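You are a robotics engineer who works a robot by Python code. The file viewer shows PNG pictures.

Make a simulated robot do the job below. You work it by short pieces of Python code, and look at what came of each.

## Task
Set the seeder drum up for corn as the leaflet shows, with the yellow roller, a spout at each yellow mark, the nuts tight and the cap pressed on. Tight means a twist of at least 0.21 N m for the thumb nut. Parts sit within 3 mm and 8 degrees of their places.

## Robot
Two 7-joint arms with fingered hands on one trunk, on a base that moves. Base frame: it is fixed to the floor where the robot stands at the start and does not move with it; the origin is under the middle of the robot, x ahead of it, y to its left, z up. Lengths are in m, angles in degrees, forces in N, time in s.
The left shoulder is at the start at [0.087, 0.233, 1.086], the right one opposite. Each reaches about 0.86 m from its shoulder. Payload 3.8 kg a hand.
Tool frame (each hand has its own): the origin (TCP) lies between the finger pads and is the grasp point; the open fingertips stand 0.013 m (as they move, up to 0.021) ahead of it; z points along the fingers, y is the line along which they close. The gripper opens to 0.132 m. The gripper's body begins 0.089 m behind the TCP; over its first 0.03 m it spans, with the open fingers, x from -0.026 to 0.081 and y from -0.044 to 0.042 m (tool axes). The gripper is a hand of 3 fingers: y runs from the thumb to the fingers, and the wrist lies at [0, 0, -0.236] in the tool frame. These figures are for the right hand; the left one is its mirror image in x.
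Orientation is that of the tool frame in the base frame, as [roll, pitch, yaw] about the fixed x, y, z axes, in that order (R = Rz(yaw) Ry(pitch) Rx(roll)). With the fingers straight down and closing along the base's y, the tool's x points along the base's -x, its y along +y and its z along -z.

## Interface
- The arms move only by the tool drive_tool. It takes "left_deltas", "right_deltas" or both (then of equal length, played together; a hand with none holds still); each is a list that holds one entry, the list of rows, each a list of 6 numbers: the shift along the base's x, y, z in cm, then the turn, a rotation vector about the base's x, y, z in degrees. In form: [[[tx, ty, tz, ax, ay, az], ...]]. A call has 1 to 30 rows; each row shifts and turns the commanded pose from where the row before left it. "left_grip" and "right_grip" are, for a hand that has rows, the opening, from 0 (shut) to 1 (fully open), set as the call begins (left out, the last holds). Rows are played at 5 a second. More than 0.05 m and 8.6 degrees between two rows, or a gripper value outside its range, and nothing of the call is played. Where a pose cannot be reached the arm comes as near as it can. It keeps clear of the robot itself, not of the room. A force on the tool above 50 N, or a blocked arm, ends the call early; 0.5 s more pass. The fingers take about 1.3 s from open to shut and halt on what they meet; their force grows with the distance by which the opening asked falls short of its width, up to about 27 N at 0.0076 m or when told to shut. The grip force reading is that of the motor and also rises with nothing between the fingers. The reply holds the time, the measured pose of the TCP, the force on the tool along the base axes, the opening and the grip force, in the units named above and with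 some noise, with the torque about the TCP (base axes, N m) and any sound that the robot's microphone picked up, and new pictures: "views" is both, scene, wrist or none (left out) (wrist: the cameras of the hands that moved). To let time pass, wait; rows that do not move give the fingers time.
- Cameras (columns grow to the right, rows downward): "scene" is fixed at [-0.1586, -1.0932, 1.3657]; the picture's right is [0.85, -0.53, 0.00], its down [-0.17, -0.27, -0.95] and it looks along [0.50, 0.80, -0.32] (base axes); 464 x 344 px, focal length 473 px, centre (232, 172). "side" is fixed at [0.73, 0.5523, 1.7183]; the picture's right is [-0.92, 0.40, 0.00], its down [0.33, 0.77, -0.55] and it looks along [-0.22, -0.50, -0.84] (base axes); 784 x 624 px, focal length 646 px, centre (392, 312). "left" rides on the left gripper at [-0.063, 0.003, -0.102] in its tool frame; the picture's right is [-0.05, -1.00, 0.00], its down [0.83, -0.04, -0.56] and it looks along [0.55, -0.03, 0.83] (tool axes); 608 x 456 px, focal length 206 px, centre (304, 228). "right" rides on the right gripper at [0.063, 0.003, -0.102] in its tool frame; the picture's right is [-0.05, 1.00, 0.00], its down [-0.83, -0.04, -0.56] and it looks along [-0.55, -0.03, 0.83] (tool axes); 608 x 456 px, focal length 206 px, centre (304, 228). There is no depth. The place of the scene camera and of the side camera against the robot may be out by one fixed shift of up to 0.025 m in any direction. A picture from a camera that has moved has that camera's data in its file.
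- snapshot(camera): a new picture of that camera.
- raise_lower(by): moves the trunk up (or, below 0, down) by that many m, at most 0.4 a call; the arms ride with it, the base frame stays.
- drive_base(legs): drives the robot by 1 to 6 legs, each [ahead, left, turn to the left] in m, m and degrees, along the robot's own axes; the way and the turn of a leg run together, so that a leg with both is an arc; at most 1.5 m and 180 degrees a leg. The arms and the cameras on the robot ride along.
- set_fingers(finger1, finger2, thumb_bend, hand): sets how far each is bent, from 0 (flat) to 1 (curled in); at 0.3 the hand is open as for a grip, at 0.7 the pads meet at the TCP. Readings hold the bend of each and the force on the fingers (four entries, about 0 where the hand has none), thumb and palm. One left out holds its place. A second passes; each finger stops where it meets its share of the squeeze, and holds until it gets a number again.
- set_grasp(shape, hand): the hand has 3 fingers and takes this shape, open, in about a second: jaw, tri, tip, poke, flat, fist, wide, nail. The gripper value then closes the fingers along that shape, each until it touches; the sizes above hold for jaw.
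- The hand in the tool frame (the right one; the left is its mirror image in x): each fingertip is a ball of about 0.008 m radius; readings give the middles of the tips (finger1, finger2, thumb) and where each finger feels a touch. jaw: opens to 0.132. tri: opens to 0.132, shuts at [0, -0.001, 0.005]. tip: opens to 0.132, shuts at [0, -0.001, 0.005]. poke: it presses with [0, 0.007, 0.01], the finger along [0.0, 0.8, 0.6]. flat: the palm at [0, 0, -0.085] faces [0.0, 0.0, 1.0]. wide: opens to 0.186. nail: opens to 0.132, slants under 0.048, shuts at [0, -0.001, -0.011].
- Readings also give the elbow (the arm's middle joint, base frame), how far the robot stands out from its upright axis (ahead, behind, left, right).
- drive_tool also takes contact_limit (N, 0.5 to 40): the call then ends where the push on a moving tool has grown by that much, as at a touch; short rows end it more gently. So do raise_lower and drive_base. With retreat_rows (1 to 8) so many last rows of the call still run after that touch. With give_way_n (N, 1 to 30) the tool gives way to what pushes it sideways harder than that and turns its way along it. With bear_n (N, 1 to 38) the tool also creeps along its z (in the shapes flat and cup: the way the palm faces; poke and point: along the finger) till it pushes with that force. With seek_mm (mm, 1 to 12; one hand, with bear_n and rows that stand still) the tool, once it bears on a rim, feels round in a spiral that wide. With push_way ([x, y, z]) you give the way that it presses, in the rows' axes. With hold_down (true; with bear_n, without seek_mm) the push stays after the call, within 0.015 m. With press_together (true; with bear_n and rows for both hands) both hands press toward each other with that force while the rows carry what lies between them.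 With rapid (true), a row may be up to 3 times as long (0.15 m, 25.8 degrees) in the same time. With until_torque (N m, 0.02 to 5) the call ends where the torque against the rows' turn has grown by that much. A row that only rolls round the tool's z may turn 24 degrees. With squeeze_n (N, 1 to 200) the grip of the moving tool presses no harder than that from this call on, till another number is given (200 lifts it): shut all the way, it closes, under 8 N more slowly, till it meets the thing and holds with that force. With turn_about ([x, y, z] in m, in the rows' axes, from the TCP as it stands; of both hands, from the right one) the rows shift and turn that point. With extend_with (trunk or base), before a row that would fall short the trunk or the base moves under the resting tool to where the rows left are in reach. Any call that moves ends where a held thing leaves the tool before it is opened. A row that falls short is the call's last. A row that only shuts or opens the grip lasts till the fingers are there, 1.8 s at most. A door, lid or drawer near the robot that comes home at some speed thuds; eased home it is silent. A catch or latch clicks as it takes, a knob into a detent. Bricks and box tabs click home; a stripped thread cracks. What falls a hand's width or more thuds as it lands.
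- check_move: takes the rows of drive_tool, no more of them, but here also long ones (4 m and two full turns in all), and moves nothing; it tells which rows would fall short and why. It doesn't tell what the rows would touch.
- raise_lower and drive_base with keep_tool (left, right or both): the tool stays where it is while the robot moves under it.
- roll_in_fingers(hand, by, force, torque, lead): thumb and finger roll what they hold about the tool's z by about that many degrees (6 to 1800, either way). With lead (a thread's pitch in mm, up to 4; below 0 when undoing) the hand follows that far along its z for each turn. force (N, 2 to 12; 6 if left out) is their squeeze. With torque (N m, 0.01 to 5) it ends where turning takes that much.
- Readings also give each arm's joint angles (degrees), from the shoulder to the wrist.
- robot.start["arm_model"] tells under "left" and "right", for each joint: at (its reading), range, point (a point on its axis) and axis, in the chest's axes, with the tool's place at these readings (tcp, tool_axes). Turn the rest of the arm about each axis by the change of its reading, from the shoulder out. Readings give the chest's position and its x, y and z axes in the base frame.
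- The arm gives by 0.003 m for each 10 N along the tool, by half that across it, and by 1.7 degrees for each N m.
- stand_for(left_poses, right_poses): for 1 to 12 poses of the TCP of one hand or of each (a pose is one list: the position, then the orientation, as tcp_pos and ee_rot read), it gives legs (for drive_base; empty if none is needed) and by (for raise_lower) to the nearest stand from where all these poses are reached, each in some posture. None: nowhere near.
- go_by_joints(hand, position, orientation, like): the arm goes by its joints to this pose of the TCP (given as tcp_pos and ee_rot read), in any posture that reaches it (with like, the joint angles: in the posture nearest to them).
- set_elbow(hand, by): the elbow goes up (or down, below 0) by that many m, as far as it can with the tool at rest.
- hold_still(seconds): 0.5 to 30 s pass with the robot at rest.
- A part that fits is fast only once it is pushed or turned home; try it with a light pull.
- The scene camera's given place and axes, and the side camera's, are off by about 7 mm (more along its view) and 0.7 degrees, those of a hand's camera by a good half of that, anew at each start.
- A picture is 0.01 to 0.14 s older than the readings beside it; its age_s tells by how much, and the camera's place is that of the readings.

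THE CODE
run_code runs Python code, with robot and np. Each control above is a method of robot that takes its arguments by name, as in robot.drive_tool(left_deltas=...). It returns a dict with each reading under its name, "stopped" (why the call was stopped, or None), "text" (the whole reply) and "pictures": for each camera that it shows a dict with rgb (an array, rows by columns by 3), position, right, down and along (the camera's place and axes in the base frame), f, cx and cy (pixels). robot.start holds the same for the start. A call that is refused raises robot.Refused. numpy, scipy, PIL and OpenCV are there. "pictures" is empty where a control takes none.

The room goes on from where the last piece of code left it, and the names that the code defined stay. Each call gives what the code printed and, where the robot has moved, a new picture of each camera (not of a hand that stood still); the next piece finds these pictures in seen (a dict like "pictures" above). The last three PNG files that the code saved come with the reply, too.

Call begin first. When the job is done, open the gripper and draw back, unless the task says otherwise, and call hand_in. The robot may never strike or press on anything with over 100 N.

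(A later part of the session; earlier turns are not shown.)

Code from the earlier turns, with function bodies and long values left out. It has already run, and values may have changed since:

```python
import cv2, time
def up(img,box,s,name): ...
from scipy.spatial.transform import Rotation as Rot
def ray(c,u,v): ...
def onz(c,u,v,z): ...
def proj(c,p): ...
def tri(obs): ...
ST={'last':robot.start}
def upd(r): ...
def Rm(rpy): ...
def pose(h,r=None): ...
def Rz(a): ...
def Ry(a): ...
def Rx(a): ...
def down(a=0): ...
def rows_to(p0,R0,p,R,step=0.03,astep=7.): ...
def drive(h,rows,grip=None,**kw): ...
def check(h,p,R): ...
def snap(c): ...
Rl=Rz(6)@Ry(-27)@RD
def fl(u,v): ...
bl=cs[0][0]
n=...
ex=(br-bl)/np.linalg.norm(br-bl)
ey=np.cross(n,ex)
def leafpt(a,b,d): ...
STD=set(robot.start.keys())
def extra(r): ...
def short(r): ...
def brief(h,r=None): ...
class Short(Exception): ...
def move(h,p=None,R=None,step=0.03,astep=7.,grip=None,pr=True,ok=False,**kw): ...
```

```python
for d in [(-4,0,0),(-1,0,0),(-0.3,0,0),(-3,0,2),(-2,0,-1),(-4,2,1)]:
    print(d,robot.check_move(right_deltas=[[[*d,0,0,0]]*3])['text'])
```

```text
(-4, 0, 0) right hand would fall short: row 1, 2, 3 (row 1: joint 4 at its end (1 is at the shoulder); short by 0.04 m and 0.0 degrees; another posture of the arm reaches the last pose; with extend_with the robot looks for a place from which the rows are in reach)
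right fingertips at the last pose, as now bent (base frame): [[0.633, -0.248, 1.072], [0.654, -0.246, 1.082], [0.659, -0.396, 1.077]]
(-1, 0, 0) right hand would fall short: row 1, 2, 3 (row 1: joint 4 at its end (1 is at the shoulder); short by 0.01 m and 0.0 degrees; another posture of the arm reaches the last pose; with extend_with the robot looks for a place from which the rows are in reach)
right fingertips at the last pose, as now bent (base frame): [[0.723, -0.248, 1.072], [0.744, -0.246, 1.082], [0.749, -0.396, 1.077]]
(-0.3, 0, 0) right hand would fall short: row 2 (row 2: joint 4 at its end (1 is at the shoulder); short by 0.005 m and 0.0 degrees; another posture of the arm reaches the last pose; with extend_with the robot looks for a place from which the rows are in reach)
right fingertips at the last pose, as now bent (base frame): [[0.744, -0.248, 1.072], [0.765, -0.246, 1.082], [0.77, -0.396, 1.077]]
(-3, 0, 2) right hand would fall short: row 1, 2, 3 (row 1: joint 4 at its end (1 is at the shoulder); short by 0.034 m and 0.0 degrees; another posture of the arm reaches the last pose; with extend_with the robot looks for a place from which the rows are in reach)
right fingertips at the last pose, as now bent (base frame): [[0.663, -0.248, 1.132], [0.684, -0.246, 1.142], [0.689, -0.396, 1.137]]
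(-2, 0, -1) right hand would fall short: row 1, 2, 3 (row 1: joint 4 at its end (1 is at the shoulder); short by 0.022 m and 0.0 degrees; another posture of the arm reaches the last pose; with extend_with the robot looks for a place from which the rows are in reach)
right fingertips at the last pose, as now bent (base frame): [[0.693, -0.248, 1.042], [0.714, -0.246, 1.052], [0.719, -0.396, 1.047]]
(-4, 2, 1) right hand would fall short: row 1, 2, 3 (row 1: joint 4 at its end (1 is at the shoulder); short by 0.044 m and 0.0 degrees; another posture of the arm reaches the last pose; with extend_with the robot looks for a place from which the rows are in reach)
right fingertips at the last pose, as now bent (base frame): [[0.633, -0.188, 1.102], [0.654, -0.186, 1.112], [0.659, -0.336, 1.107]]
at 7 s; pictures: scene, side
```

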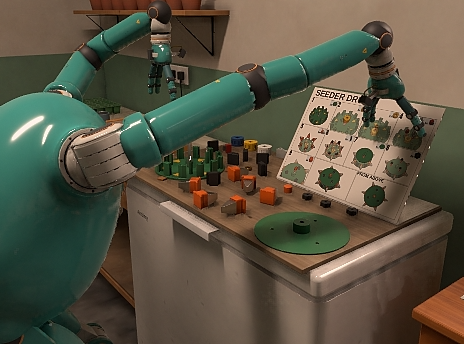

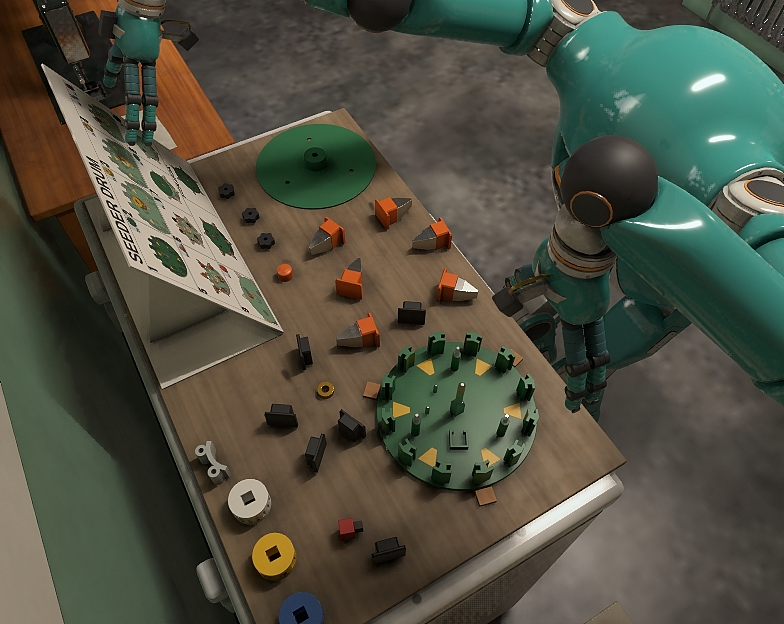

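```python
AM=robot.start['arm_model']
def chest(r=None):
    r=r or ST['last']; return np.array(r['chest position']),np.array(r['chest axes']).T
def fk(h,q,ch=None,pts=False):
    m=AM[h]; ch=ch or chest()
    R=np.eye(3);t=np.zeros(3);PP=[];AX=[]
    for i in range(7):
        a=np.array(m['axis'][i]);a=a/np.linalg.norm(a);p=np.array(m['point'][i])
        PP.append(R@p+t);AX.append(R@a)
        Ri=Rot.from_rotvec(a*np.radians(q[i]-m['at'][i])).as_matrix()
        t=R@(p-Ri@p)+t; R=R@Ri
    tp=R@np.array(m['tcp'])+t; TR=R@np.array(m['tool_axes']).T
    out=(ch[0]+ch[1]@tp, ch[1]@TR)
    if pts: return out+(np.array(PP)@ch[1].T+ch[0],np.array(AX)@ch[1].T)
    return out
q0=np.array(ST['last']['right_joint angles']); print(fk('right',q0),pose('right'))
q1=np.array([126.0, 63.1, -72.6, 77.6, 87.4, -84.2, -52.2])
for s in np.linspace(0,1,11):
    p,R=fk('right',q0+(q1-q0)*s)
    tips=np.array(ST['last']['right_fingertips'])@R.T+p
    print(round(s,1),p,(tips-bl)@n)
```

```text
(array([ 0.7704, -0.3203,  1.0806]), array([[-0.8881, -0.1101,  0.4461],
       [-0.0952,  0.9939,  0.0558],
       [-0.4495,  0.0071, -0.8932]])) (array([ 0.771 , -0.3205,  1.0803]), array([[-0.8881, -0.1111,  0.4459],
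       [-0.0965,  0.9938,  0.0555],
       [-0.4493,  0.0062, -0.8933]]))
0.0 [ 0.7704 -0.3203  1.0806] [0.0401 0.0271 0.0315]
0.1 [ 0.7735 -0.3074  1.0833] [0.0378 0.0247 0.0289]
0.2 [ 0.7738 -0.2941  1.085 ] [0.0373 0.0242 0.0283]
0.3 [ 0.7714 -0.2808  1.0857] [0.0385 0.0254 0.0295]
0.4 [ 0.7662 -0.2675  1.0853] [0.0416 0.0284 0.0327]
0.5 [ 0.7582 -0.2545  1.0839] [0.0463 0.0332 0.0376]
0.6 [ 0.7476 -0.2418  1.0813] [0.0527 0.0396 0.0443]
0.7 [ 0.7344 -0.2297  1.0776] [0.0608 0.0477 0.0526]
0.8 [ 0.7187 -0.2184  1.0727] [0.0704 0.0573 0.0626]
0.9 [ 0.7005 -0.2079  1.0666] [0.0816 0.0685 0.0742]
1.0 [ 0.68   -0.1985  1.0594] [0.0942 0.0811 0.0872]
at 7 s; pictures: none, as the robot has not moved
```

```python
r=upd(robot.go_by_joints(hand='right',position=[0.6798,-0.1994,1.0608],orientation=[180,27,-174],like=q1.tolist())); brief('right'); print(r['right_joint angles'])
r=move('right',leafpt(0.11,0.12,0.04),Rl); print(r['right_joint angles'])
c=snap('right'); up(c['rgb'][::-1,::-1].copy(),(160,40,460,400),4,'a.png')
```

```text
right pos [0.6792, -0.2003, 1.0608] rot [-179.9, 27.1, -174.0] F [-0.6, -0.5, 0.1] T [-0.01, 0.0, -0.02] w 0.1317 g 0.1 stop None 
[123.6, 62.6, -67.4, 77.8, 84.6, -86.9, -52.3]
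right pos [0.6943, -0.1018, 0.9979] rot [-179.7, 26.9, -174.1] F [0.1, -0.2, -0.4] T [0.01, 0.01, 0.0] w 0.1317 g 0.0 stop None 
[121.1, 49.1, -71.3, 74.3, 78.9, -81.7, -42.9]
at 11 s; pictures: scene, right, side, a.png
```

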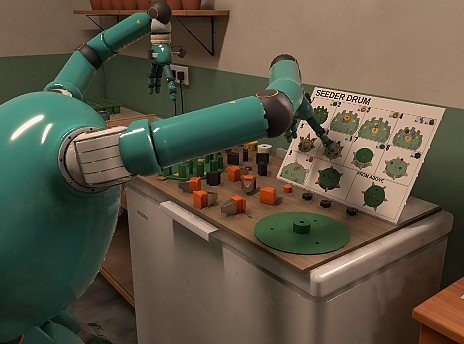

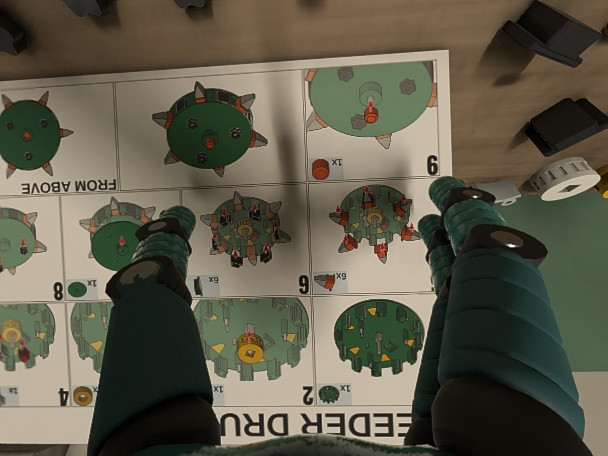

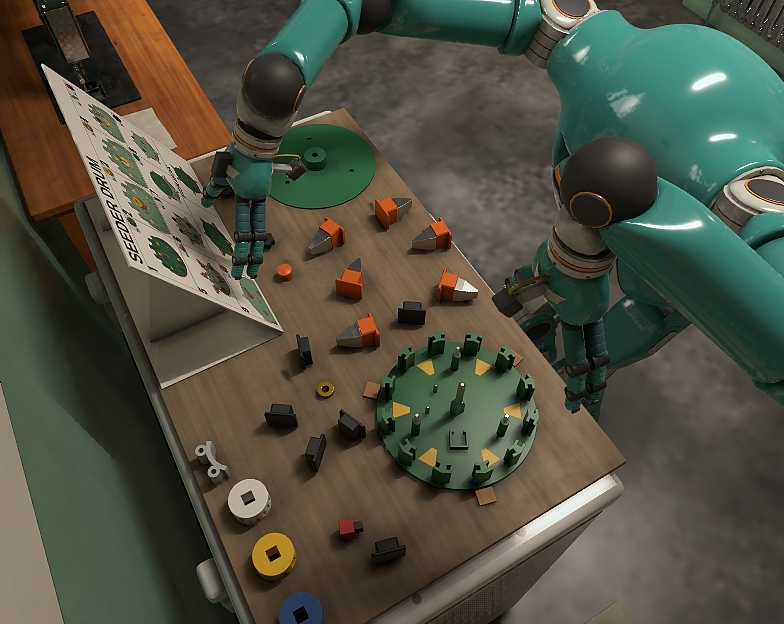

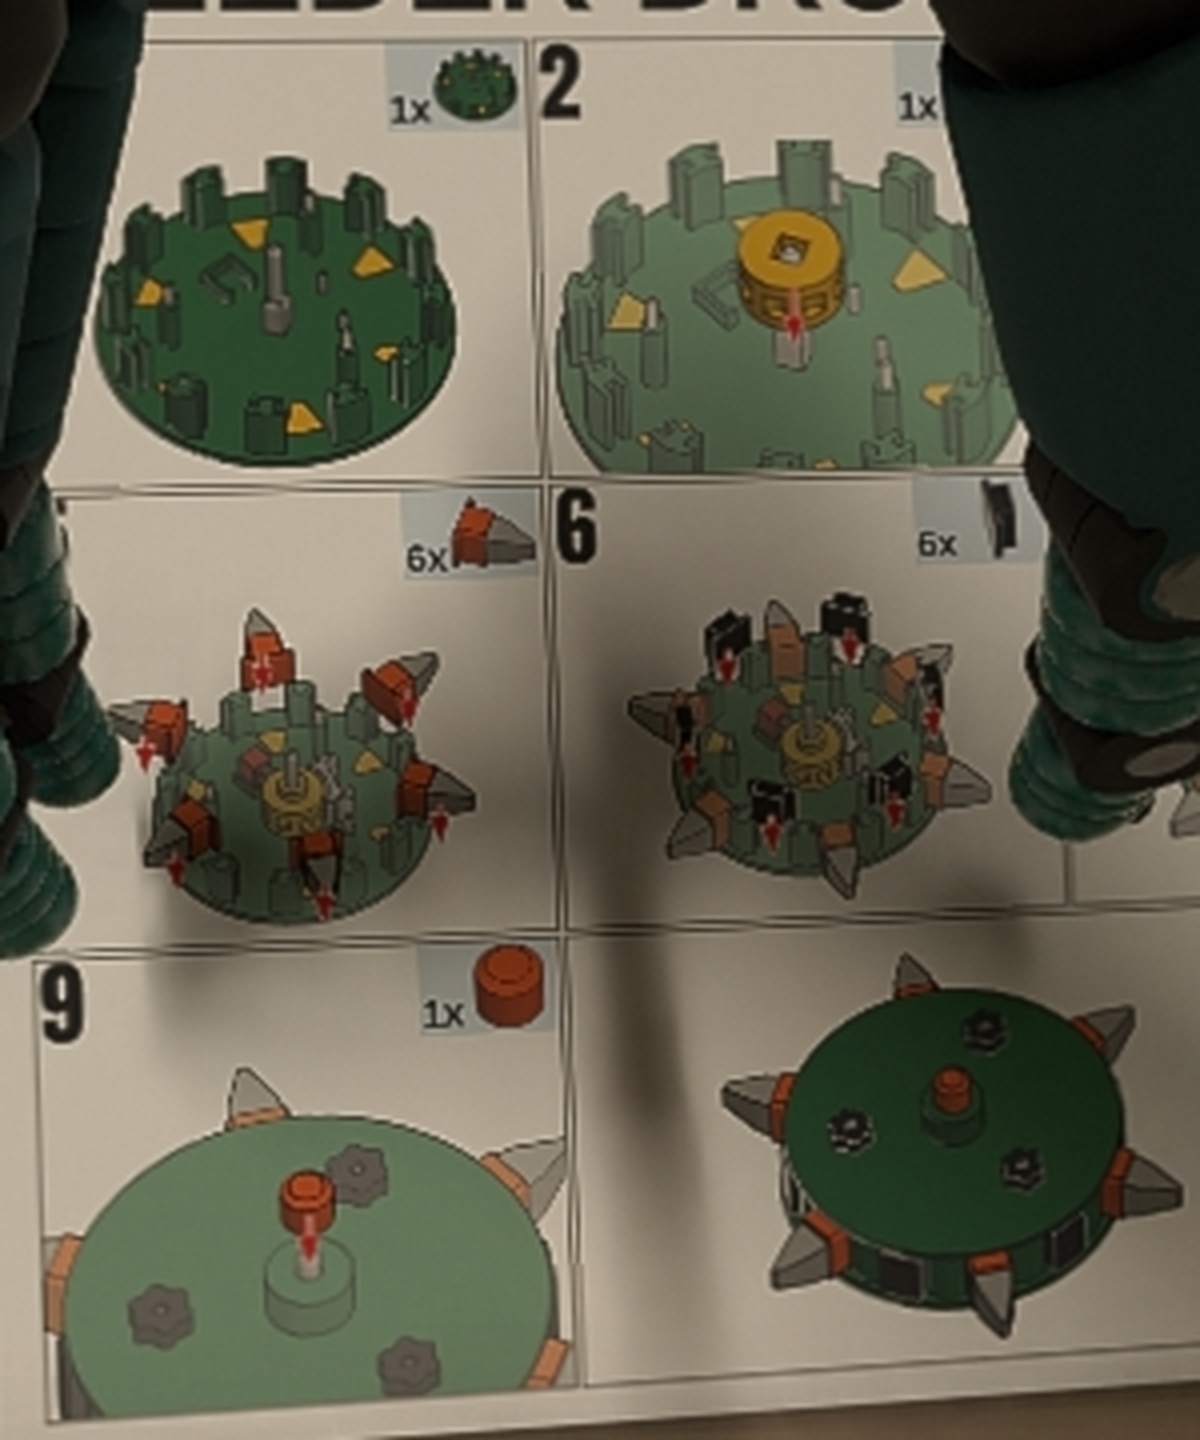

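```python
import pickle
VIEWS={'left':[],'right':[]}
def still(h,n=3):
    ps=[];Rs=[]
    for i in range(n):
        r=upd(robot.hold_still(seconds=0.5)); p,R=pose(h); ps.append(p);Rs.append(R)
    return np.mean(ps,0),Rot.from_matrix(np.array(Rs)).mean().as_matrix(),np.std(ps,0)
def grab(h,n=2,keep=True):
    p,R,sd=still(h,n)
    c=dict(snap(h)); c['p']=p;c['R']=R;c['h']=h;c['q']=ST['last'][h+'_joint angles'];c['tips']=ST['last'][h+'_fingertips']
    if keep: VIEWS[h].append(c)
    return c
move('right',[0.58,-0.12,1.03],down(0))
print(still('right',6))
for (p,R) in [([0.52,-0.12,1.0],down(0)),([0.42,-0.2,1.0],down(0)),([0.42,-0.05,0.99],down(30)),([0.48,-0.1,0.99],down(70)),([0.5,-0.12,1.02],down(110))]:
    t=check('right',p,R)
    if 'every row' not in t: print(t); continue
    r=move('right',p,R); print(r['right_joint angles'],[v for k,v in r.items() if 'joints allow' in k]); c=grab('right')
    print(c['R'].T@(c['position']-c['p']), c['R'].T@c['along'])
```

```text
right pos [0.5798, -0.1206, 1.0305] rot [179.7, 0.1, -180.0] F [-0.7, 0.6, -0.5] T [0.01, 0.0, 0.0] w 0.1317 g 0.0 stop None 
(array([ 0.5798, -0.1206,  1.0305]), array([[-1.    , -0.    ,  0.0017],
       [-0.    ,  1.    ,  0.0052],
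       [-0.0017,  0.0052, -1.    ]]), array([0., 0., 0.]))
right pos [0.5191, -0.1182, 1.0002] rot [179.6, -0.1, -180.0] F [-0.2, 0.1, -0.3] T [0.01, 0.02, 0.0] w 0.1317 g 0.1 stop None 
[124.2, 58.1, -69.3, 92.5, 105.5, -101.5, -25.4] [[200.0, -140.0]]
[ 0.0624  0.002  -0.1021] [-0.555  -0.0251  0.8314]
right pos [0.4201, -0.2001, 0.999] rot [-180.0, 0.0, -179.9] F [-0.2, 0.0, -0.2] T [-0.01, -0.01, 0.03] w 0.1317 g 0.0 stop None 
[118.8, 79.1, -64.0, 118.8, 112.1, -99.7, -20.0] [[200.0, -150.0]]
[ 0.0616  0.0031 -0.1031] [-0.5546 -0.0296  0.8315]
right pos [0.4215, -0.0499, 0.9887] rot [180.0, -0.1, -149.9] F [0.3, 0.2, -0.4] T [-0.01, 0.01, 0.0] w 0.1317 g 0.0 stop None 
[125.5, 52.9, -67.2, 109.5, 109.2, -98.2, -32.9] [[230.0, -140.0]]
[ 0.0635  0.0034 -0.1024] [-0.5538 -0.0311  0.8321]
right pos [0.4806, -0.1016, 0.9914] rot [179.9, 0.2, -110.0] F [-0.3, 0.6, -0.1] T [-0.04, -0.03, -0.01] w 0.1317 g 0.1 stop None 
[119.2, 57.0, -62.2, 101.6, 104.3, -103.8, -85.8] [[260.0, -80.0]]
[ 0.0639  0.0061 -0.1023] [-0.5534 -0.0303  0.8323]
right pos [0.4964, -0.1194, 1.0196] rot [-179.7, -0.1, -69.8] F [0.0, 0.4, -0.2] T [0.03, -0.02, 0.02] w 0.1317 g 0.1 stop None 
[123.7, 59.2, -65.9, 96.5, 106.5, -103.9, -132.0] [[320.0, -40.0]]
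[ 0.0627  0.003  -0.1023] [-0.5543 -0.0303  0.8318]
at 29 s; pictures: scene, right, side
```

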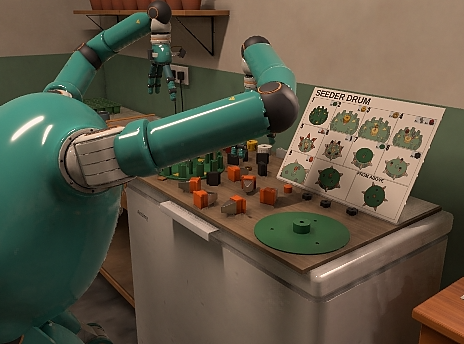

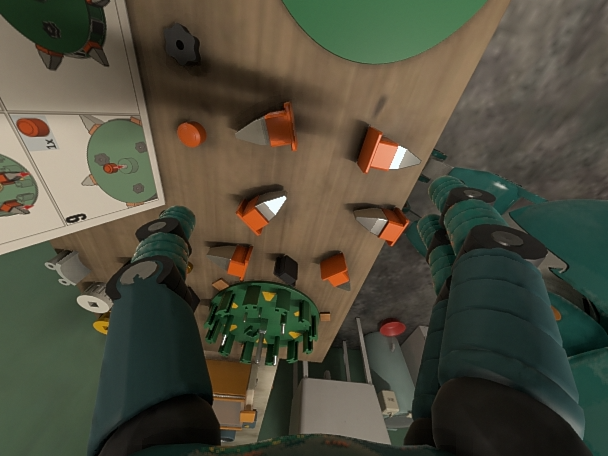

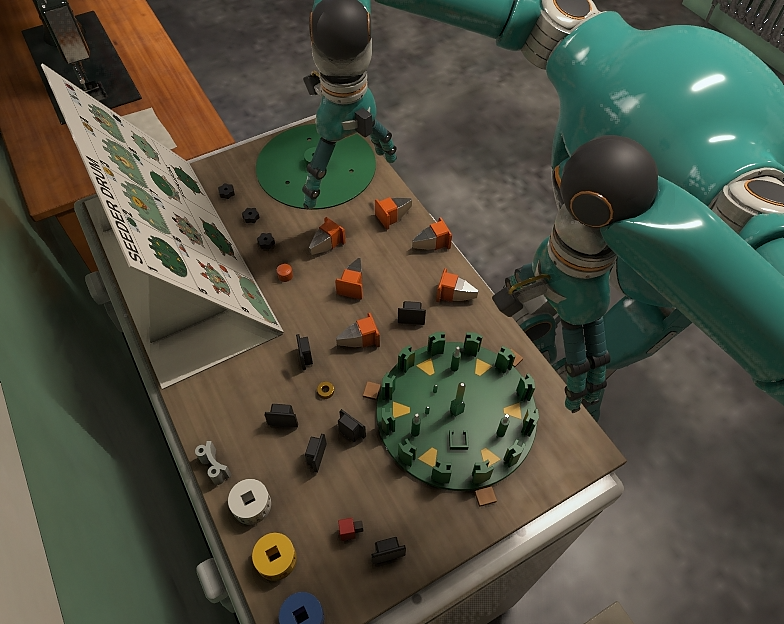

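```python
def camR(c): 
    M=np.array([c['right'],c['down'],c['along']]).T
    U,_,V=np.linalg.svd(M); return U@V
c0=snap('right'); p0,R0=pose('right')
for i,d in enumerate([(0,0,0),(1,0,0),(-1,0,0),(0,1,0),(0,-1,0),(0,0,1),(0,0,-1),(0.1,0,0),(0.1,0,0),(-0.2,0,0),(0,0,0)]):
    r=drive('right',[[*d,0,0,0],[0]*6],views='wrist'); c=r['pictures']['right']; c2=snap('right')
    p,R=pose('right')
    print(d,(p-p0)*1000,(c['position']-c0['position'])*1000,(c2['position']-c0['position'])*1000,Rot.from_matrix(R@R0.T).as_rotvec(degrees=True).round(2),Rot.from_matrix(camR(c2)@camR(c0).T).as_rotvec(degrees=True).round(2))
print(c['position'].tolist(),c['along'].tolist())
```

```text
(0, 0, 0) [0. 0. 0.] [0. 0. 0.] [0. 0. 0.] [0. 0. 0.] [ 0.    0.   -0.01]
(1, 0, 0) [ 9.8  0.2 -0.4] [9.7 1.2 0.2] [9.7 1.2 0.2] [-0.03  0.09 -0.  ] [-0.    0.02  0.09]
(-1, 0, 0) [ 1.6  0.5 -1.1] [ 0.8 -0.6 -0.3] [ 0.8 -0.6 -0.3] [ 0.01 -0.32  0.1 ] [ 0.05 -0.16  0.05]
(0, 1, 0) [ 0.5 10.2 -0.4] [ 0.6 10.3 -0.6] [ 0.6 10.3 -0.6] [-0.03 -0.22  0.  ] [-0.04  0.05 -0.03]
(0, -1, 0) [-0.4  0.5  0.5] [ 0.8 -0.9 -0.4] [ 0.8 -0.9 -0.4] [ 0.16 -0.15  0.1 ] [-0.02 -0.02  0.13]
(0, 0, 1) [1.6 0.2 9.6] [0.5 0.  9.7] [0.5 0.  9.7] [ 0.03 -0.09  0.1 ] [0.01 0.07 0.04]
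(0, 0, -1) [-0.5  2.4  1.1] [0.2 0.9 0.7] [0.2 0.9 0.7] [ 0.03 -0.09  0.1 ] [-0.05  0.01  0.02]
(0.1, 0, 0) [1.6 1.9 0.7] [1.2 1.1 0.1] [1.2 1.1 0.1] [ 0.03 -0.09  0.  ] [0.   0.01 0.03]
(0.1, 0, 0) [ 3.   0.2 -0.4] [3.  1.2 1.3] [3.  1.2 1.3] [ 0.03 -0.09  0.  ] [ 0.   -0.08  0.  ]
(-0.2, 0, 0) [1.3 0.3 1.7] [1.5 0.2 1. ] [1.5 0.2 1. ] [ 0.13 -0.06  0.  ] [-0.03  0.03 -0.08]
(0, 0, 0) [1.5 0.2 1.7] [1.6 0.1 0.9] [1.6 0.1 0.9] [ 0.03 -0.09  0.1 ] [-0.03  0.05 -0.1 ]
[0.5175, -0.1807, 1.1233] [-0.1579, 0.5306, -0.8327]
at 35 s; pictures: scene, side
```

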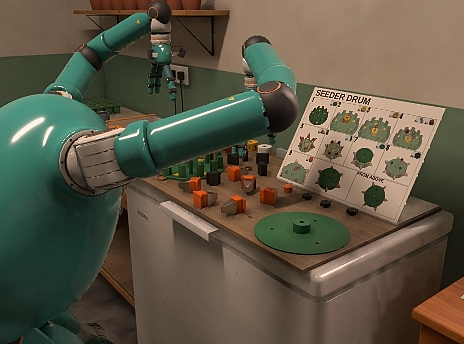

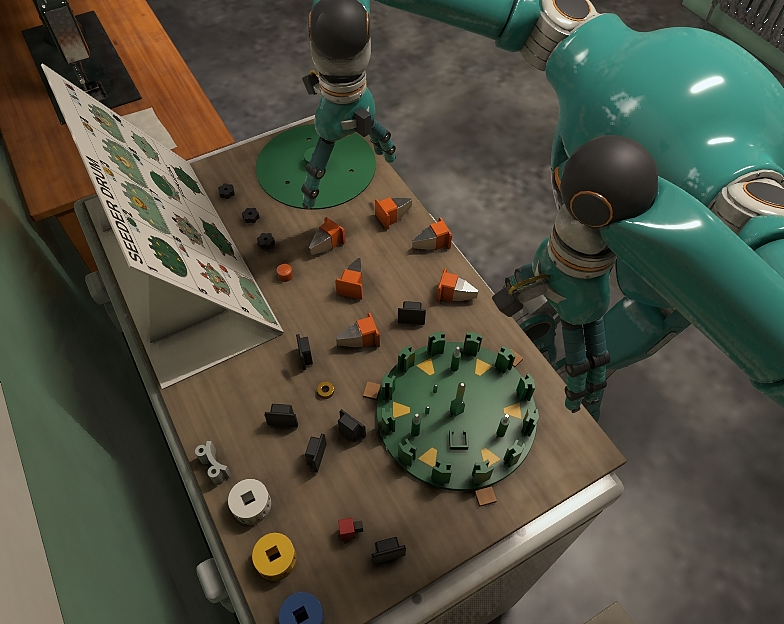

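```python
def gray(c): return cv2.cvtColor(c['rgb'],cv2.COLOR_RGB2GRAY)
def Kof(c): return np.array([[c['f'],0,c['cx']],[0,c['f'],c['cy']],[0,0,1.]])
c0=snap('right'); g0=gray(c0)
mask=np.zeros(g0.shape,np.uint8); cv2.fillPoly(mask,[np.array([[170,10],[480,10],[410,190],[340,280],[210,280],[190,190]])],255)
pts=cv2.goodFeaturesToTrack(g0,300,0.005,5,mask=mask)
X=np.array([onz(c0,u,v,0.885) for u,v in pts[:,0]])
Rc0=camR(c0)
from scipy.optimize import least_squares
def rel(c):
    p2,st,er=cv2.calcOpticalFlowPyrLK(g0,gray(c),pts,None,winSize=(15,15),maxLevel=3)
    ok=st[:,0]>0
    def f(x):
        q=(X[ok]-c0['position']-x[:3]/1000)@Rc0
        return (q[:,:2]/q[:,2:]*c0['f']+[c0['cx'],c0['cy']]-p2[ok,0]).ravel()
    s=least_squares(f,np.zeros(3),loss='soft_l1',f_scale=0.2); return s.x.round(2),np.median(abs(s.fun)).round(2)
for i,d in enumerate([(0,0,0),(1,0,0),(-1,0,0),(0,1,0),(0,-1,0),(0,0,1),(0,0,-1),(0.1,0,0),(0.1,0,0),(-0.2,0,0),(0,0.05,0),(0,0.05,0),(0,-0.1,0),(0,0,0)]):
    r=drive('right',[[*d,0,0,0]]); c=snap('right'); a=rel(c); still('right',1); c=snap('right')
    print(d,a,rel(c),(c['position']-c0['position'])*1000)
```

```text
(0, 0, 0) (array([ 0.08, -0.  ,  0.07]), np.float64(0.1)) (array([-0.01,  0.03, -0.02]), np.float64(0.09)) [0.  0.  0.1]
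(1, 0, 0) (array([10.42,  0.66, -0.46]), np.float64(0.43)) (array([10.6 ,  0.58, -0.04]), np.float64(0.2)) [ 9.6 -1.1  0.6]
(-1, 0, 0) (array([0.28, 0.37, 0.53]), np.float64(0.13)) (array([0.  , 0.31, 0.36]), np.float64(0.07)) [-0.7  0.3  0.6]
(0, 1, 0) (array([-0.44, 10.51, -0.1 ]), np.float64(0.34)) (array([-0.37, 10.27,  0.21]), np.float64(0.31)) [-1.2  8.8  0. ]
(0, -1, 0) (array([-0.05, -0.12,  0.44]), np.float64(0.07)) (array([-0.12,  0.27,  0.31]), np.float64(0.19)) [-1.1 -1.   0.2]
(0, 0, 1) (array([-1.06,  0.99, 10.11]), np.float64(0.21)) (array([-0.75,  0.84,  9.84]), np.float64(0.22)) [-0.9  0.3  8.9]
(0, 0, -1) (array([-0.29,  0.53,  0.6 ]), np.float64(0.09)) (array([-0.69,  0.47,  0.12]), np.float64(0.15)) [-2.2 -0.4 -0.2]
(0.1, 0, 0) (array([-0.2,  1.3, -0. ]), np.float64(0.07)) (array([-0.11,  1.37,  0.05]), np.float64(0.13)) [-1.6  1.2 -1.3]
(0.1, 0, 0) (array([0.75, 0.95, 0.16]), np.float64(0.28)) (array([0.82, 0.77, 0.12]), np.float64(0.08)) [ 0.5  1.4 -0.6]
(-0.2, 0, 0) (array([-1.54,  1.  ,  0.25]), np.float64(0.18)) (array([-1.51,  0.93,  0.1 ]), np.float64(0.1)) [-2.5  1.8 -0.4]
(0, 0.05, 0) (array([-1.07,  1.78, -0.98]), np.float64(0.16)) (array([-0.9 ,  1.78, -0.91]), np.float64(0.18)) [-0.4  0.8 -1.2]
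(0, 0.05, 0) (array([-0.9 ,  1.71, -0.84]), np.float64(0.26)) (array([-0.87,  1.7 , -0.78]), np.float64(0.2)) [-0.4  0.7 -1.1]
(0, -0.1, 0) (array([-0.83,  1.56,  0.14]), np.float64(0.1)) (array([0.1 , 1.13, 0.32]), np.float64(0.16)) [-0.8  0.5 -0.3]
(0, 0, 0) (array([0.03, 1.1 , 0.23]), np.float64(0.12)) (array([-0.  ,  1.04,  0.19]), np.float64(0.1)) [-0.9  0.5 -0.4]
at 49 s; pictures: scene, side
```

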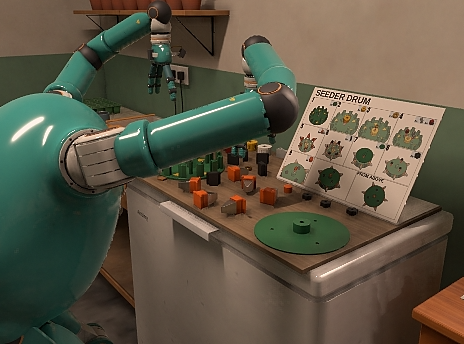

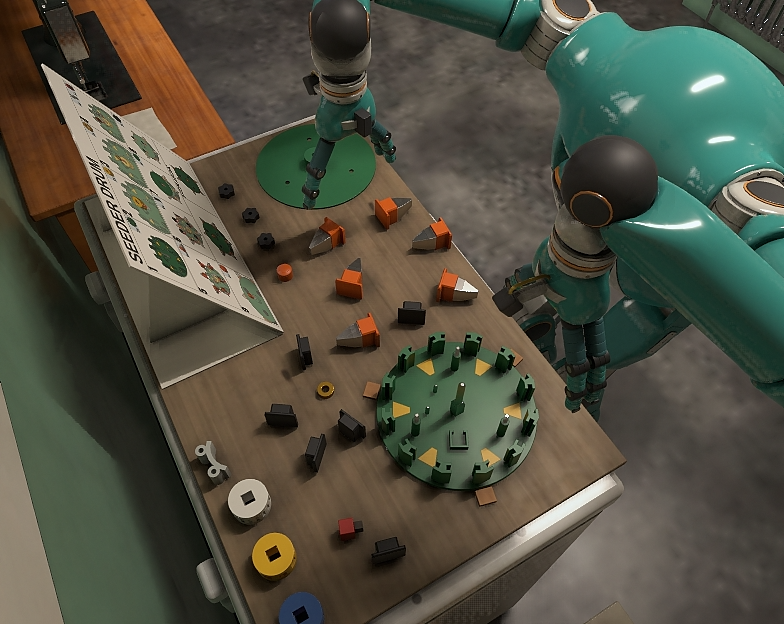

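```python
def tryview(h,p,R):
    t=check(h,p,R)
    if 'every row' not in t: print('SKIP',p,t[:200]); return None
    r=move(h,p,R,pr=False); print(p,r[h+'_joint angles']); return grab(h,1)
for (p,R) in [([0.5,-0.16,1.0],down(90)),([0.5,-0.16,1.0],Rx(-20)@down(90)),([0.47,-0.13,0.99],down(55)),([0.52,-0.08,0.99],Ry(20)@down(15)),([0.5,-0.08,0.99],down(-15)),([0.47,-0.1,0.99],down(-45)),([0.5,-0.1,0.99],down(-75)),([0.5,-0.15,1.0],Rx(20)@down(-100)),([0.5,-0.2,1.0],down(-60)),([0.5,-0.25,1.0],down(-20)),([0.54,-0.25,0.99],Ry(15)@down(10)),([0.56,-0.2,1.0],Ry(-15)@down(10)),([0.54,-0.15,1.06],down(20))]:
    tryview('right',p,R)
print(len(VIEWS['right']))
```

```text
[0.5, -0.16, 1.0] [120.9, 65.8, -67.8, 99.6, 106.3, -101.0, -116.3]
[0.5, -0.16, 1.0] [134.7, 55.5, -85.9, 95.8, 104.8, -108.4, -112.7]
[0.47, -0.13, 0.99] [133.8, 65.7, -84.8, 105.9, 113.3, -90.3, -76.4]
[0.52, -0.08, 0.99] [132.6, 44.7, -90.2, 67.1, 126.9, -103.6, -53.2]
[0.5, -0.08, 0.99] [142.8, 55.5, -96.9, 95.2, 118.5, -84.2, -10.0]
[0.47, -0.1, 0.99] [146.4, 60.5, -100.8, 103.9, 119.9, -81.0, 22.0]
[0.5, -0.1, 0.99] [148.1, 57.9, -105.5, 97.2, 121.8, -80.1, 46.6]
[0.5, -0.15, 1.0] [144.7, 77.2, -105.4, 102.7, 129.8, -69.3, 56.5]
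[0.5, -0.2, 1.0] [146.9, 72.3, -105.2, 100.2, 118.7, -85.4, 21.6]
[0.5, -0.25, 1.0] [142.6, 79.6, -100.6, 101.7, 115.1, -88.7, -21.8]
[0.54, -0.25, 0.99] [134.4, 65.4, -98.6, 74.0, 122.1, -102.2, -65.2]
[0.56, -0.2, 1.0] [140.7, 73.4, -97.3, 102.1, 102.7, -79.5, -43.3]
[0.54, -0.15, 1.06] [144.0, 60.6, -93.5, 82.6, 118.7, -96.1, -58.9]
18
at 74 s; pictures: scene, right, side
```

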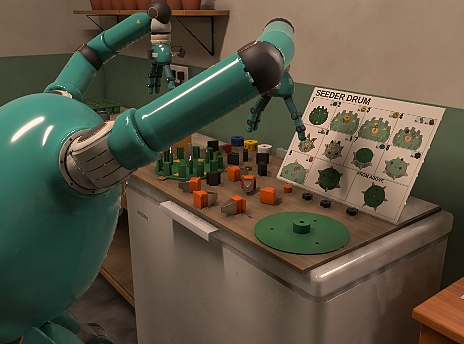

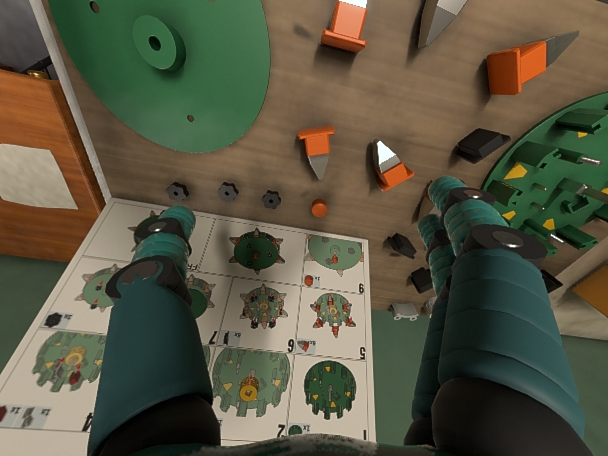

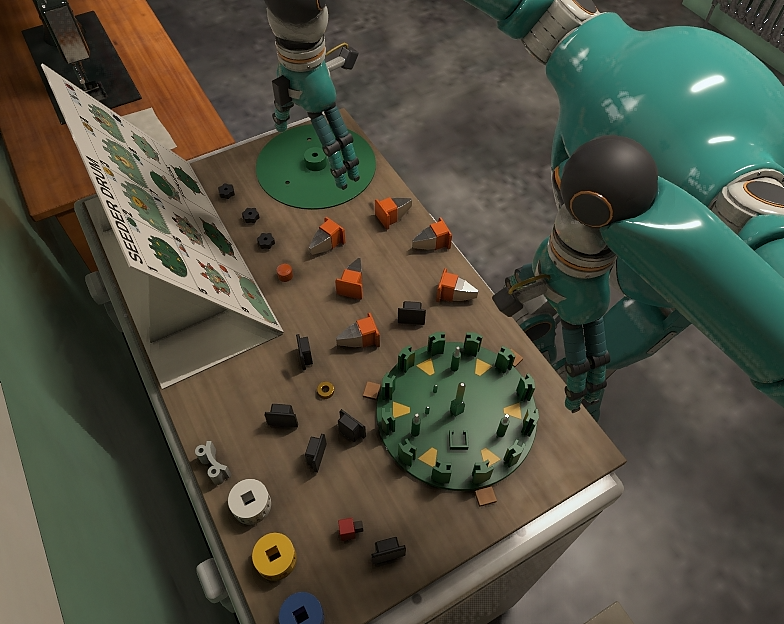

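```python
move('right',[0.42,-0.36,1.05],down(0))
r=move('left',[0.46,0.22,1.03],down(0)); print(r['left_joint angles'],[v for k,v in r.items() if 'joints allow' in k]); grab('left',1)
for (p,R) in [([0.5,0.22,1.0],down(0)),([0.49,0.22,1.0],down(30)),([0.48,0.22,1.0],down(60)),([0.48,0.23,1.0],down(90)),([0.48,0.23,1.0],down(120)),([0.48,0.22,1.0],down(150))]:
    tryview('left',p,R)
print([v for k,v in ST['last'].items() if 'joints allow' in k])
```

```text
right pos [0.4182, -0.3613, 1.0498] rot [179.8, 0.3, 180.0] F [-0.6, -0.1, -0.4] T [0.02, -0.01, 0.03] w 0.1317 g 0.1 stop None 
left pos [0.4613, 0.2198, 1.0287] rot [179.9, -0.1, -179.9] F [-0.5, -0.2, -0.5] T [0.0, -0.02, 0.02] w 0.132 g 0.1 stop None 
[125.9, 78.6, -69.9, 107.4, -67.1, 102.7, -29.3] [[140.0, -210.0]]
[0.5, 0.22, 1.0] [122.4, 75.0, -71.3, 101.2, -71.9, 100.4, -33.9]
[0.49, 0.22, 1.0] [123.1, 76.1, -72.4, 103.6, -71.3, 99.3, -3.1]
[0.48, 0.22, 1.0] [125.9, 77.7, -75.4, 105.9, -69.4, 97.7, 28.3]
[0.48, 0.23, 1.0] [128.1, 79.4, -78.9, 105.8, -68.7, 96.8, 56.0]
[0.48, 0.23, 1.0] [129.0, 79.9, -80.1, 106.6, -68.5, 95.8, 86.4]
[0.48, 0.22, 1.0] [129.6, 78.1, -82.1, 106.2, -68.5, 94.5, 117.3]
[]
at 89 s; pictures: scene, right, left, side
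```

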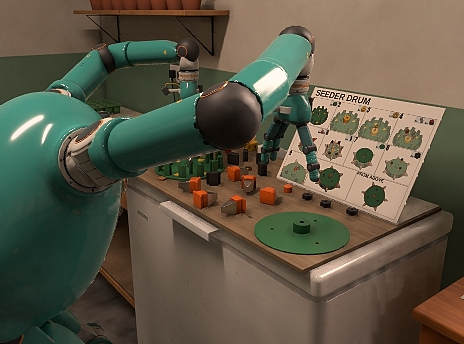

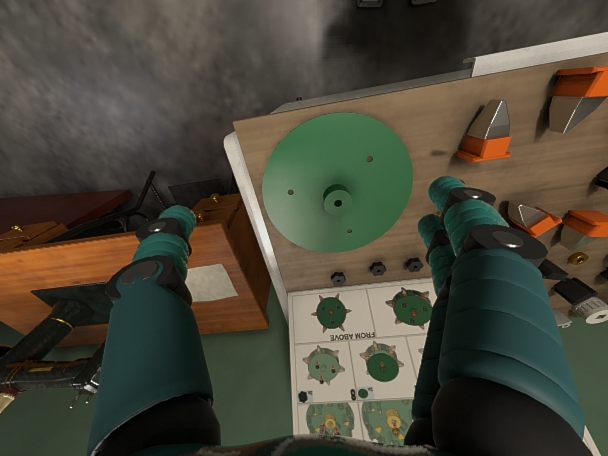

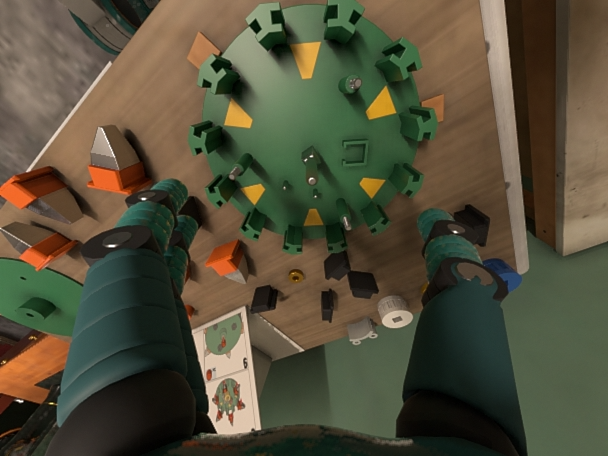

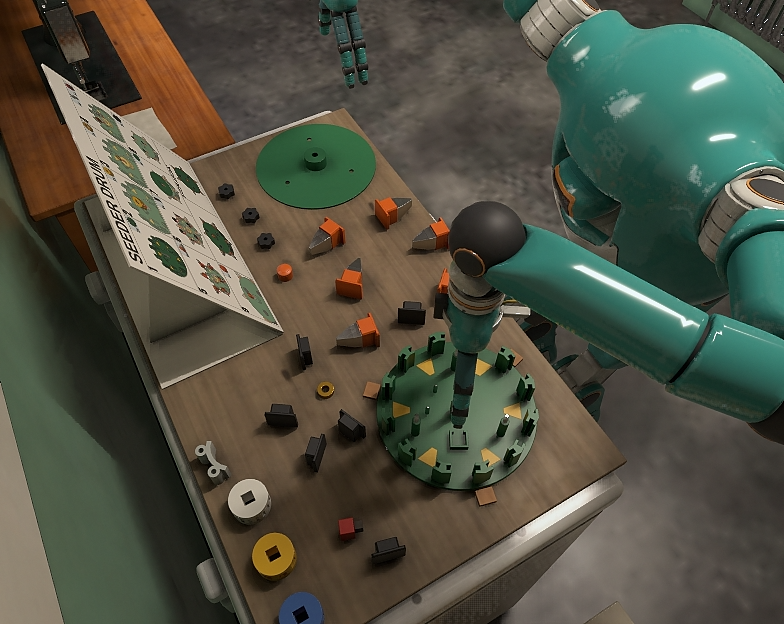

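```python
for (p,R) in [([0.5,0.22,1.0],down(180)),([0.58,0.26,0.98],down(180)),([0.62,0.32,0.97],down(170)),([0.66,0.3,0.97],Ry(15)@down(150)),([0.62,0.2,0.97],Rx(-15)@down(120)),([0.6,0.14,0.98],down(85)),([0.62,0.22,0.98],Rx(15)@down(60)),([0.6,0.26,0.98],Ry(-15)@down(20)),([0.54,0.2,1.0],down(-15)),([0.48,0.22,1.0],down(-45)),([0.48,0.21,1.0],down(-75)),([0.48,0.21,1.0],down(-105)),([0.5,0.12,1.0],down(-120)),([0.5,0.04,0.98],down(-80)),([0.5,0.02,0.98],down(-30)),([0.5,0.05,0.98],down(20)),([0.5,0.05,0.99],down(70))]:
    tryview('left',p,R)
print(len(VIEWS['left']))
pickle.dump(VIEWS,open('views.pkl','wb'))
```

```text
[0.5, 0.22, 1.0] [133.2, 76.4, -86.8, 101.6, -67.6, 93.5, 143.7]
[0.58, 0.26, 0.98] [128.2, 70.1, -87.7, 81.3, -72.0, 94.0, 128.5]
[0.62, 0.32, 0.97] [124.7, 68.3, -87.3, 65.5, -74.4, 95.2, 104.8]
SKIP [0.66, 0.3, 0.97] left hand would fall short: row 3 (row 3: the arm is stretched; short by 0.012 m and 6.0 degrees; no clear posture reaches the last pose from here; it does with the base 0.1 m ahead and 0.0 to the lef
[0.62, 0.2, 0.97] [121.8, 63.2, -80.4, 68.8, -65.2, 87.9, 63.7]
[0.6, 0.14, 0.98] [127.6, 52.8, -82.1, 71.7, -74.3, 96.1, 42.2]
[0.62, 0.22, 0.98] [128.7, 52.4, -86.9, 66.3, -83.9, 103.5, 9.6]
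[0.6, 0.26, 0.98] [121.8, 76.1, -78.5, 93.7, -85.4, 84.6, -24.5]
[0.54, 0.2, 1.0] [127.1, 68.5, -77.7, 91.0, -72.3, 98.6, -52.9]
[0.48, 0.22, 1.0] [124.6, 77.6, -74.0, 105.9, -70.1, 98.6, -77.2]
[0.48, 0.21, 1.0] [122.2, 75.3, -70.1, 105.6, -70.7, 100.3, -104.3]
[0.48, 0.21, 1.0] [119.5, 75.2, -67.2, 106.1, -71.9, 100.8, -134.8]
[0.5, 0.12, 1.0] [122.6, 59.5, -68.2, 97.8, -74.3, 101.3, -142.0]
[0.5, 0.04, 0.98] [126.6, 48.3, -74.3, 92.2, -74.4, 95.9, -96.5]
[0.5, 0.02, 0.98] [132.0, 45.6, -79.2, 89.3, -70.5, 93.4, -46.9]
[0.5, 0.05, 0.98] [133.2, 51.1, -83.9, 93.4, -68.9, 90.0, 0.7]
[0.5, 0.05, 0.99] [137.5, 50.9, -88.8, 92.2, -65.4, 88.0, 49.1]
23
at 122 s; pictures: scene, left, side
```

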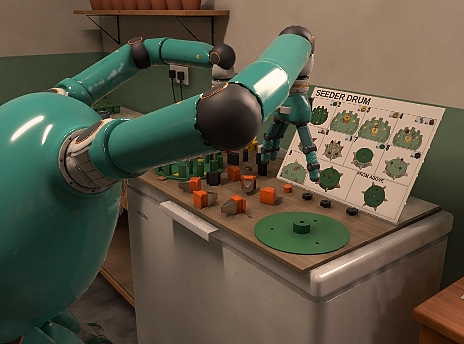

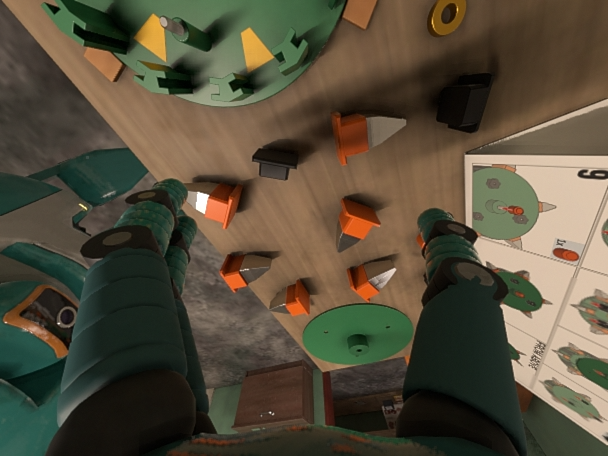

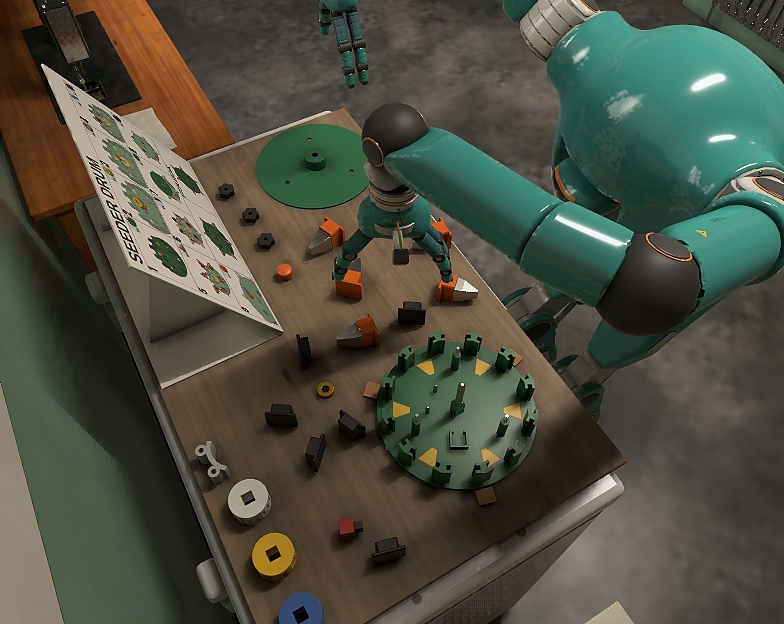

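```python
NOM={}
for h in VIEWS:
    ts=np.array([c['R'].T@(c['position']-c['p']) for c in VIEWS[h]])
    Rs=Rot.from_matrix(np.array([c['R'].T@camR(c) for c in VIEWS[h]]))
    NOM[h]=(ts.mean(0),Rs.mean().as_matrix())
    print(h,ts.mean(0),ts.std(0),(Rs*Rs.mean().inv()).as_rotvec(degrees=True).std(0)); print(NOM[h][1].T)
def fuse(c):
    h=c['h'];t,Rc=NOM[h]
    R2=camR(c)@Rc.T
    R=Rot.from_matrix(np.array([R2,R2,c['R']])).mean().as_matrix()
    p2=c['position']-R@t
    c['pf']=(p2*0.55+c['p']*0.45);c['Rf']=R
ALL=VIEWS['left']+VIEWS['right']
for c in ALL: fuse(c)
FM={}
for h in VIEWS:
    m=np.full((456,608),255,np.uint8)
    if h=='left':
        polys=[[(40,456),(55,370),(85,270),(78,235),(120,215),(125,190),(165,172),(192,185),(190,215),(202,225),(190,280),(215,400),(215,425),(395,425),(400,380),(422,290),(418,205),(450,205),(480,235),(475,258),(508,280),(528,410),(530,456)]]
    else:
        polys=[[(80,456),(100,300),(104,275),(135,245),(135,222),(170,200),(200,210),(192,280),(218,400),(222,438),(400,436),(428,290),(414,215),(428,208),(425,178),(455,172),(498,192),(500,220),(550,240),(548,280),(590,410),(590,456)]]
    cv2.fillPoly(m,[np.array(p) for p in polys],0); FM[h]=cv2.erode(m,np.ones((7,7),np.uint8))
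sift=cv2.SIFT_create(contrastThreshold=0.012)
for c in ALL:
    g=cv2.resize(gray(c),None,fx=2,fy=2,interpolation=cv2.INTER_CUBIC)
    kp,de=sift.detectAndCompute(g,cv2.resize(FM[c['h']],None,fx=2,fy=2))
    de=np.sqrt(de/de.sum(1,keepdims=True))
    c['kp']=(np.array([k.pt for k in kp])-0.25+0.5)/2-0.5; c['de']=de
print([len(c['kp']) for c in ALL])
```

```text
left [-0.0631  0.0035 -0.1027] [0.0011 0.0011 0.0009] [0.0876 0.0662 0.0692]
[[-0.0514 -0.9987  0.    ]
 [ 0.8305 -0.0428 -0.5554]
 [ 0.5547 -0.0286  0.8316]]
right [ 0.0628  0.0033 -0.1022] [0.0007 0.0009 0.0008] [0.0929 0.0748 0.0797]
[[-0.0523  0.9986 -0.0004]
 [-0.8304 -0.0437 -0.5554]
 [-0.5547 -0.0287  0.8316]]
[2868, 2557, 2920, 3540, 2777, 3020, 2567, 2325, 1808, 1542, 2783, 2680, 2501, 2457, 3070, 2640, 2464, 2217, 2186, 2633, 2833, 2984, 3392, 3388, 3234, 3115, 4173, 3568, 4114, 4018, 4007, 2665, 4268, 3619, 3558, 3469, 3034, 3340, 2721, 3893, 4395]
at 122 s; pictures: none, as the robot has not moved
```

```python
def dirs(c,uv):
    d=np.c_[(uv[:,0]+0.5-c['cx'])/c['f'],(uv[:,1]+0.5-c['cy'])/c['f'],np.ones(len(uv))]@camR(c).T
    return d/np.linalg.norm(d,axis=1,keepdims=True)
t0=time.time()
par={}
def find(a):
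    while par.setdefault(a,a)!=a:
        par[a]=par[par[a]]; a=par[a]
    return a
nm=0
for i,a in enumerate(ALL):
    a['d']=dirs(a,a['kp'])
for i,a in enumerate(ALL):
    for j in range(i):
        b=ALL[j]
        S=a['de']@b['de'].T
        k1=S.argmax(1); s1=S[np.arange(len(S)),k1]; mut=S.argmax(0)[k1]==np.arange(len(S))
        S[np.arange(len(S)),k1]=0; s2=S.max(1)
        ok=mut&(np.sqrt(2-2*np.minimum(s1,1))<0.78*np.sqrt(2-2*s2))
        ia=np.where(ok)[0]; ib=k1[ia]
        da=a['d'][ia];db=b['d'][ib];B=b['position']-a['position']
        nn=np.cross(da,db); nl=np.linalg.norm(nn,axis=1)
        ta=np.einsum('ij,ij->i',np.cross(B,db),nn)/nl**2; tb=np.einsum('ij,ij->i',np.cross(B,da),nn)/nl**2
        gap=abs(nn@B)/nl
        good=(ta>0.08)&(tb>0.08)&(ta<2.5)&(gap<0.008+0.015*ta)
        for x,y in zip(ia[good],ib[good]):
            par[find((i,x))]=find((j,y)); nm+=1
from collections import defaultdict
tr=defaultdict(list)
for k in list(par): tr[find(k)].append(k)
tracks=[t for t in tr.values() if len(t)>=3 and len({i for i,_ in t})==len(t)]
print(nm,len(tracks),sum(map(len,tracks)),time.time()-t0)
print(np.bincount([i for t in tracks for i,_ in t]))
```

```text
27958 3873 16385 87.73734498023987
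[486 495 480 573 327 458 298 240 195 109 214 230 218 244 444 385 298 252 230 229 291 242 405 700 436 300 587 542 586 619 449 390 743 486 452 350 530 380 341
 607 544]
at 122 s; pictures: none, as the robot has not moved
```

```python
import scipy.sparse as sp, scipy.sparse.linalg as spl
oi=np.array([i for t in tracks for i,_ in t]); op=np.array([k for k,t in enumerate(tracks) for _ in t]); ouv=np.array([ALL[i]['kp'][j] for t in tracks for i,j in t])
hid=np.array([0 if c['h']=='left' else 1 for c in ALL]); HN=['left','right']
def tri_d(os,ds):
    A=np.zeros((3,3));b=np.zeros(3)
    for o,d in zip(os,ds): M=np.eye(3)-np.outer(d,d);A+=M;b+=M@o
    return np.linalg.solve(A,b)
X0=np.array([tri_d([ALL[i]['position'] for i,_ in t],[ALL[i]['d'][j] for i,j in t]) for t in tracks])
PF=np.array([c['pf'] for c in ALL]);RF=np.array([c['Rf'] for c in ALL])
NT=np.array([NOM[h][0] for h in HN]);NR=np.array([NOM[h][1] for h in HN])
def cams(V,H):
    # V: view corr (mm,deg), H: hand (mm,deg,f,k1,cx,cy)
    R=Rot.from_rotvec(V[:,3:],degrees=True).as_matrix()@RF
    t=NT+H[:,:3]/1000; Rc=Rot.from_rotvec(H[:,3:6],degrees=True).as_matrix()@NR
    C=PF+V[:,:3]/1000+np.einsum('nij,nj->ni',R,t[hid]); return C,R@Rc[hid]
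def resid(V,H,X):
    C,R=cams(V,H)
    q=np.einsum('nij,ni->nj',R[oi],X[op]-C[oi]); x=q[:,:2]/q[:,2:]
    Hh=H[hid[oi]]; r2=(x**2).sum(1,keepdims=True)
    return x*(1+Hh[:,7:8]*0.01*r2)*(206.1+Hh[:,6:7])+[303.5,227.5]+Hh[:,8:10]-ouv
def BA(V,H,X,iters=10,sig=(3,1.,0.3,0.05),sv=(0.5,0.07)):
    nV=len(V);N=len(oi);nc=nV*6+20
    for it in range(iters):
        r=resid(V,H,X); e=np.linalg.norm(r,axis=1); sc=max(0.3,3*0.6**it)
        w=1/np.sqrt(1+(e/sc)**2)**1.5/0.4
        rows=[];cols=[];vals=[]
        ar=np.arange(N)
        def add(J,col):
            for k in range(2): rows.append(2*ar+k);cols.append(col);vals.append(J[:,k]*w)
        for k in range(6):
            V2=V.copy();V2[:,k]+=1e-3; add((resid(V2,H,X)-r)/1e-3,oi*6+k)
        for k in range(10):
            H2=H.copy();H2[:,k]+=1e-3; add((resid(V,H2,X)-r)/1e-3,nV*6+hid[oi]*10+k)
        for k in range(3):
            X2=X.copy();X2[:,k]+=1e-6; add((resid(V,H,X2)-r)/1e-3,nc+op*3+k)
        J=sp.csr_matrix((np.concatenate(vals),(np.concatenate(rows),np.concatenate(cols))),shape=(2*N,nc+3*len(X)))
        pw=np.r_[np.tile([1/sv[0]]*3+[1/sv[1]]*3,nV),np.tile([1/5]*3+[1/0.6]*3+[1/sig[0],1/sig[1],1/sig[2],1/sig[2]],2)]**2
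        A=(J.T@J).tocsr(); g=J.T@(r*w[:,None]).ravel(); g[:nc]+=pw*np.r_[V.ravel(),H.ravel()]
        Acc=A[:nc,:nc].toarray()+np.diag(pw); Acp=A[:nc,nc:]; App=A[nc:,nc:].tobsr((3,3))
        Di=sp.bsr_matrix((np.linalg.inv(App.data+1e-4*np.eye(3)),App.indices,App.indptr)).tocsr()
        S=Acc-(Acp@Di@Acp.T).toarray()
        dc=-np.linalg.solve(S,g[:nc]-Acp@(Di@g[nc:])); dp=-Di@(g[nc:]+Acp.T@dc)
        V=V+dc[:nV*6].reshape(-1,6);H=H+dc[nV*6:].reshape(2,10);X=X+dp.reshape(-1,3)/1000
    e=np.linalg.norm(resid(V,H,X),axis=1)
    print('median err',np.median(e),'frac<1',(e<1).mean()); print(H); print('sd',np.sqrt(np.diag(np.linalg.inv(S)))[nV*6:].reshape(2,10)); print('V std',V.std(0))
    return V,H,X
V,H,X=BA(np.zeros((len(ALL),6)),np.zeros((2,10)),X0,12)
```

```text
median err 0.16412159775364785 frac<1 0.8114128776319804
[[ 2.2512 -0.3578  3.9463 -0.4454 -0.3299  0.4118  0.0571 -0.0016  0.0422 -0.0609]
 [-3.1362 -2.2053  5.2524  0.2084 -0.1253 -0.2841  0.0863  0.0201 -0.0106 -0.0111]]
sd [[0.1357 0.1248 0.6189 0.016  0.0269 0.0316 0.0985 0.0186 0.0414 0.1046]
 [0.1742 0.1636 0.6124 0.0196 0.0246 0.0319 0.0891 0.016  0.0579 0.0852]]
V std [0.311  0.3809 0.3051 0.0346 0.0337 0.035 ]
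at 122 s; pictures: none, as the robot has not moved
```

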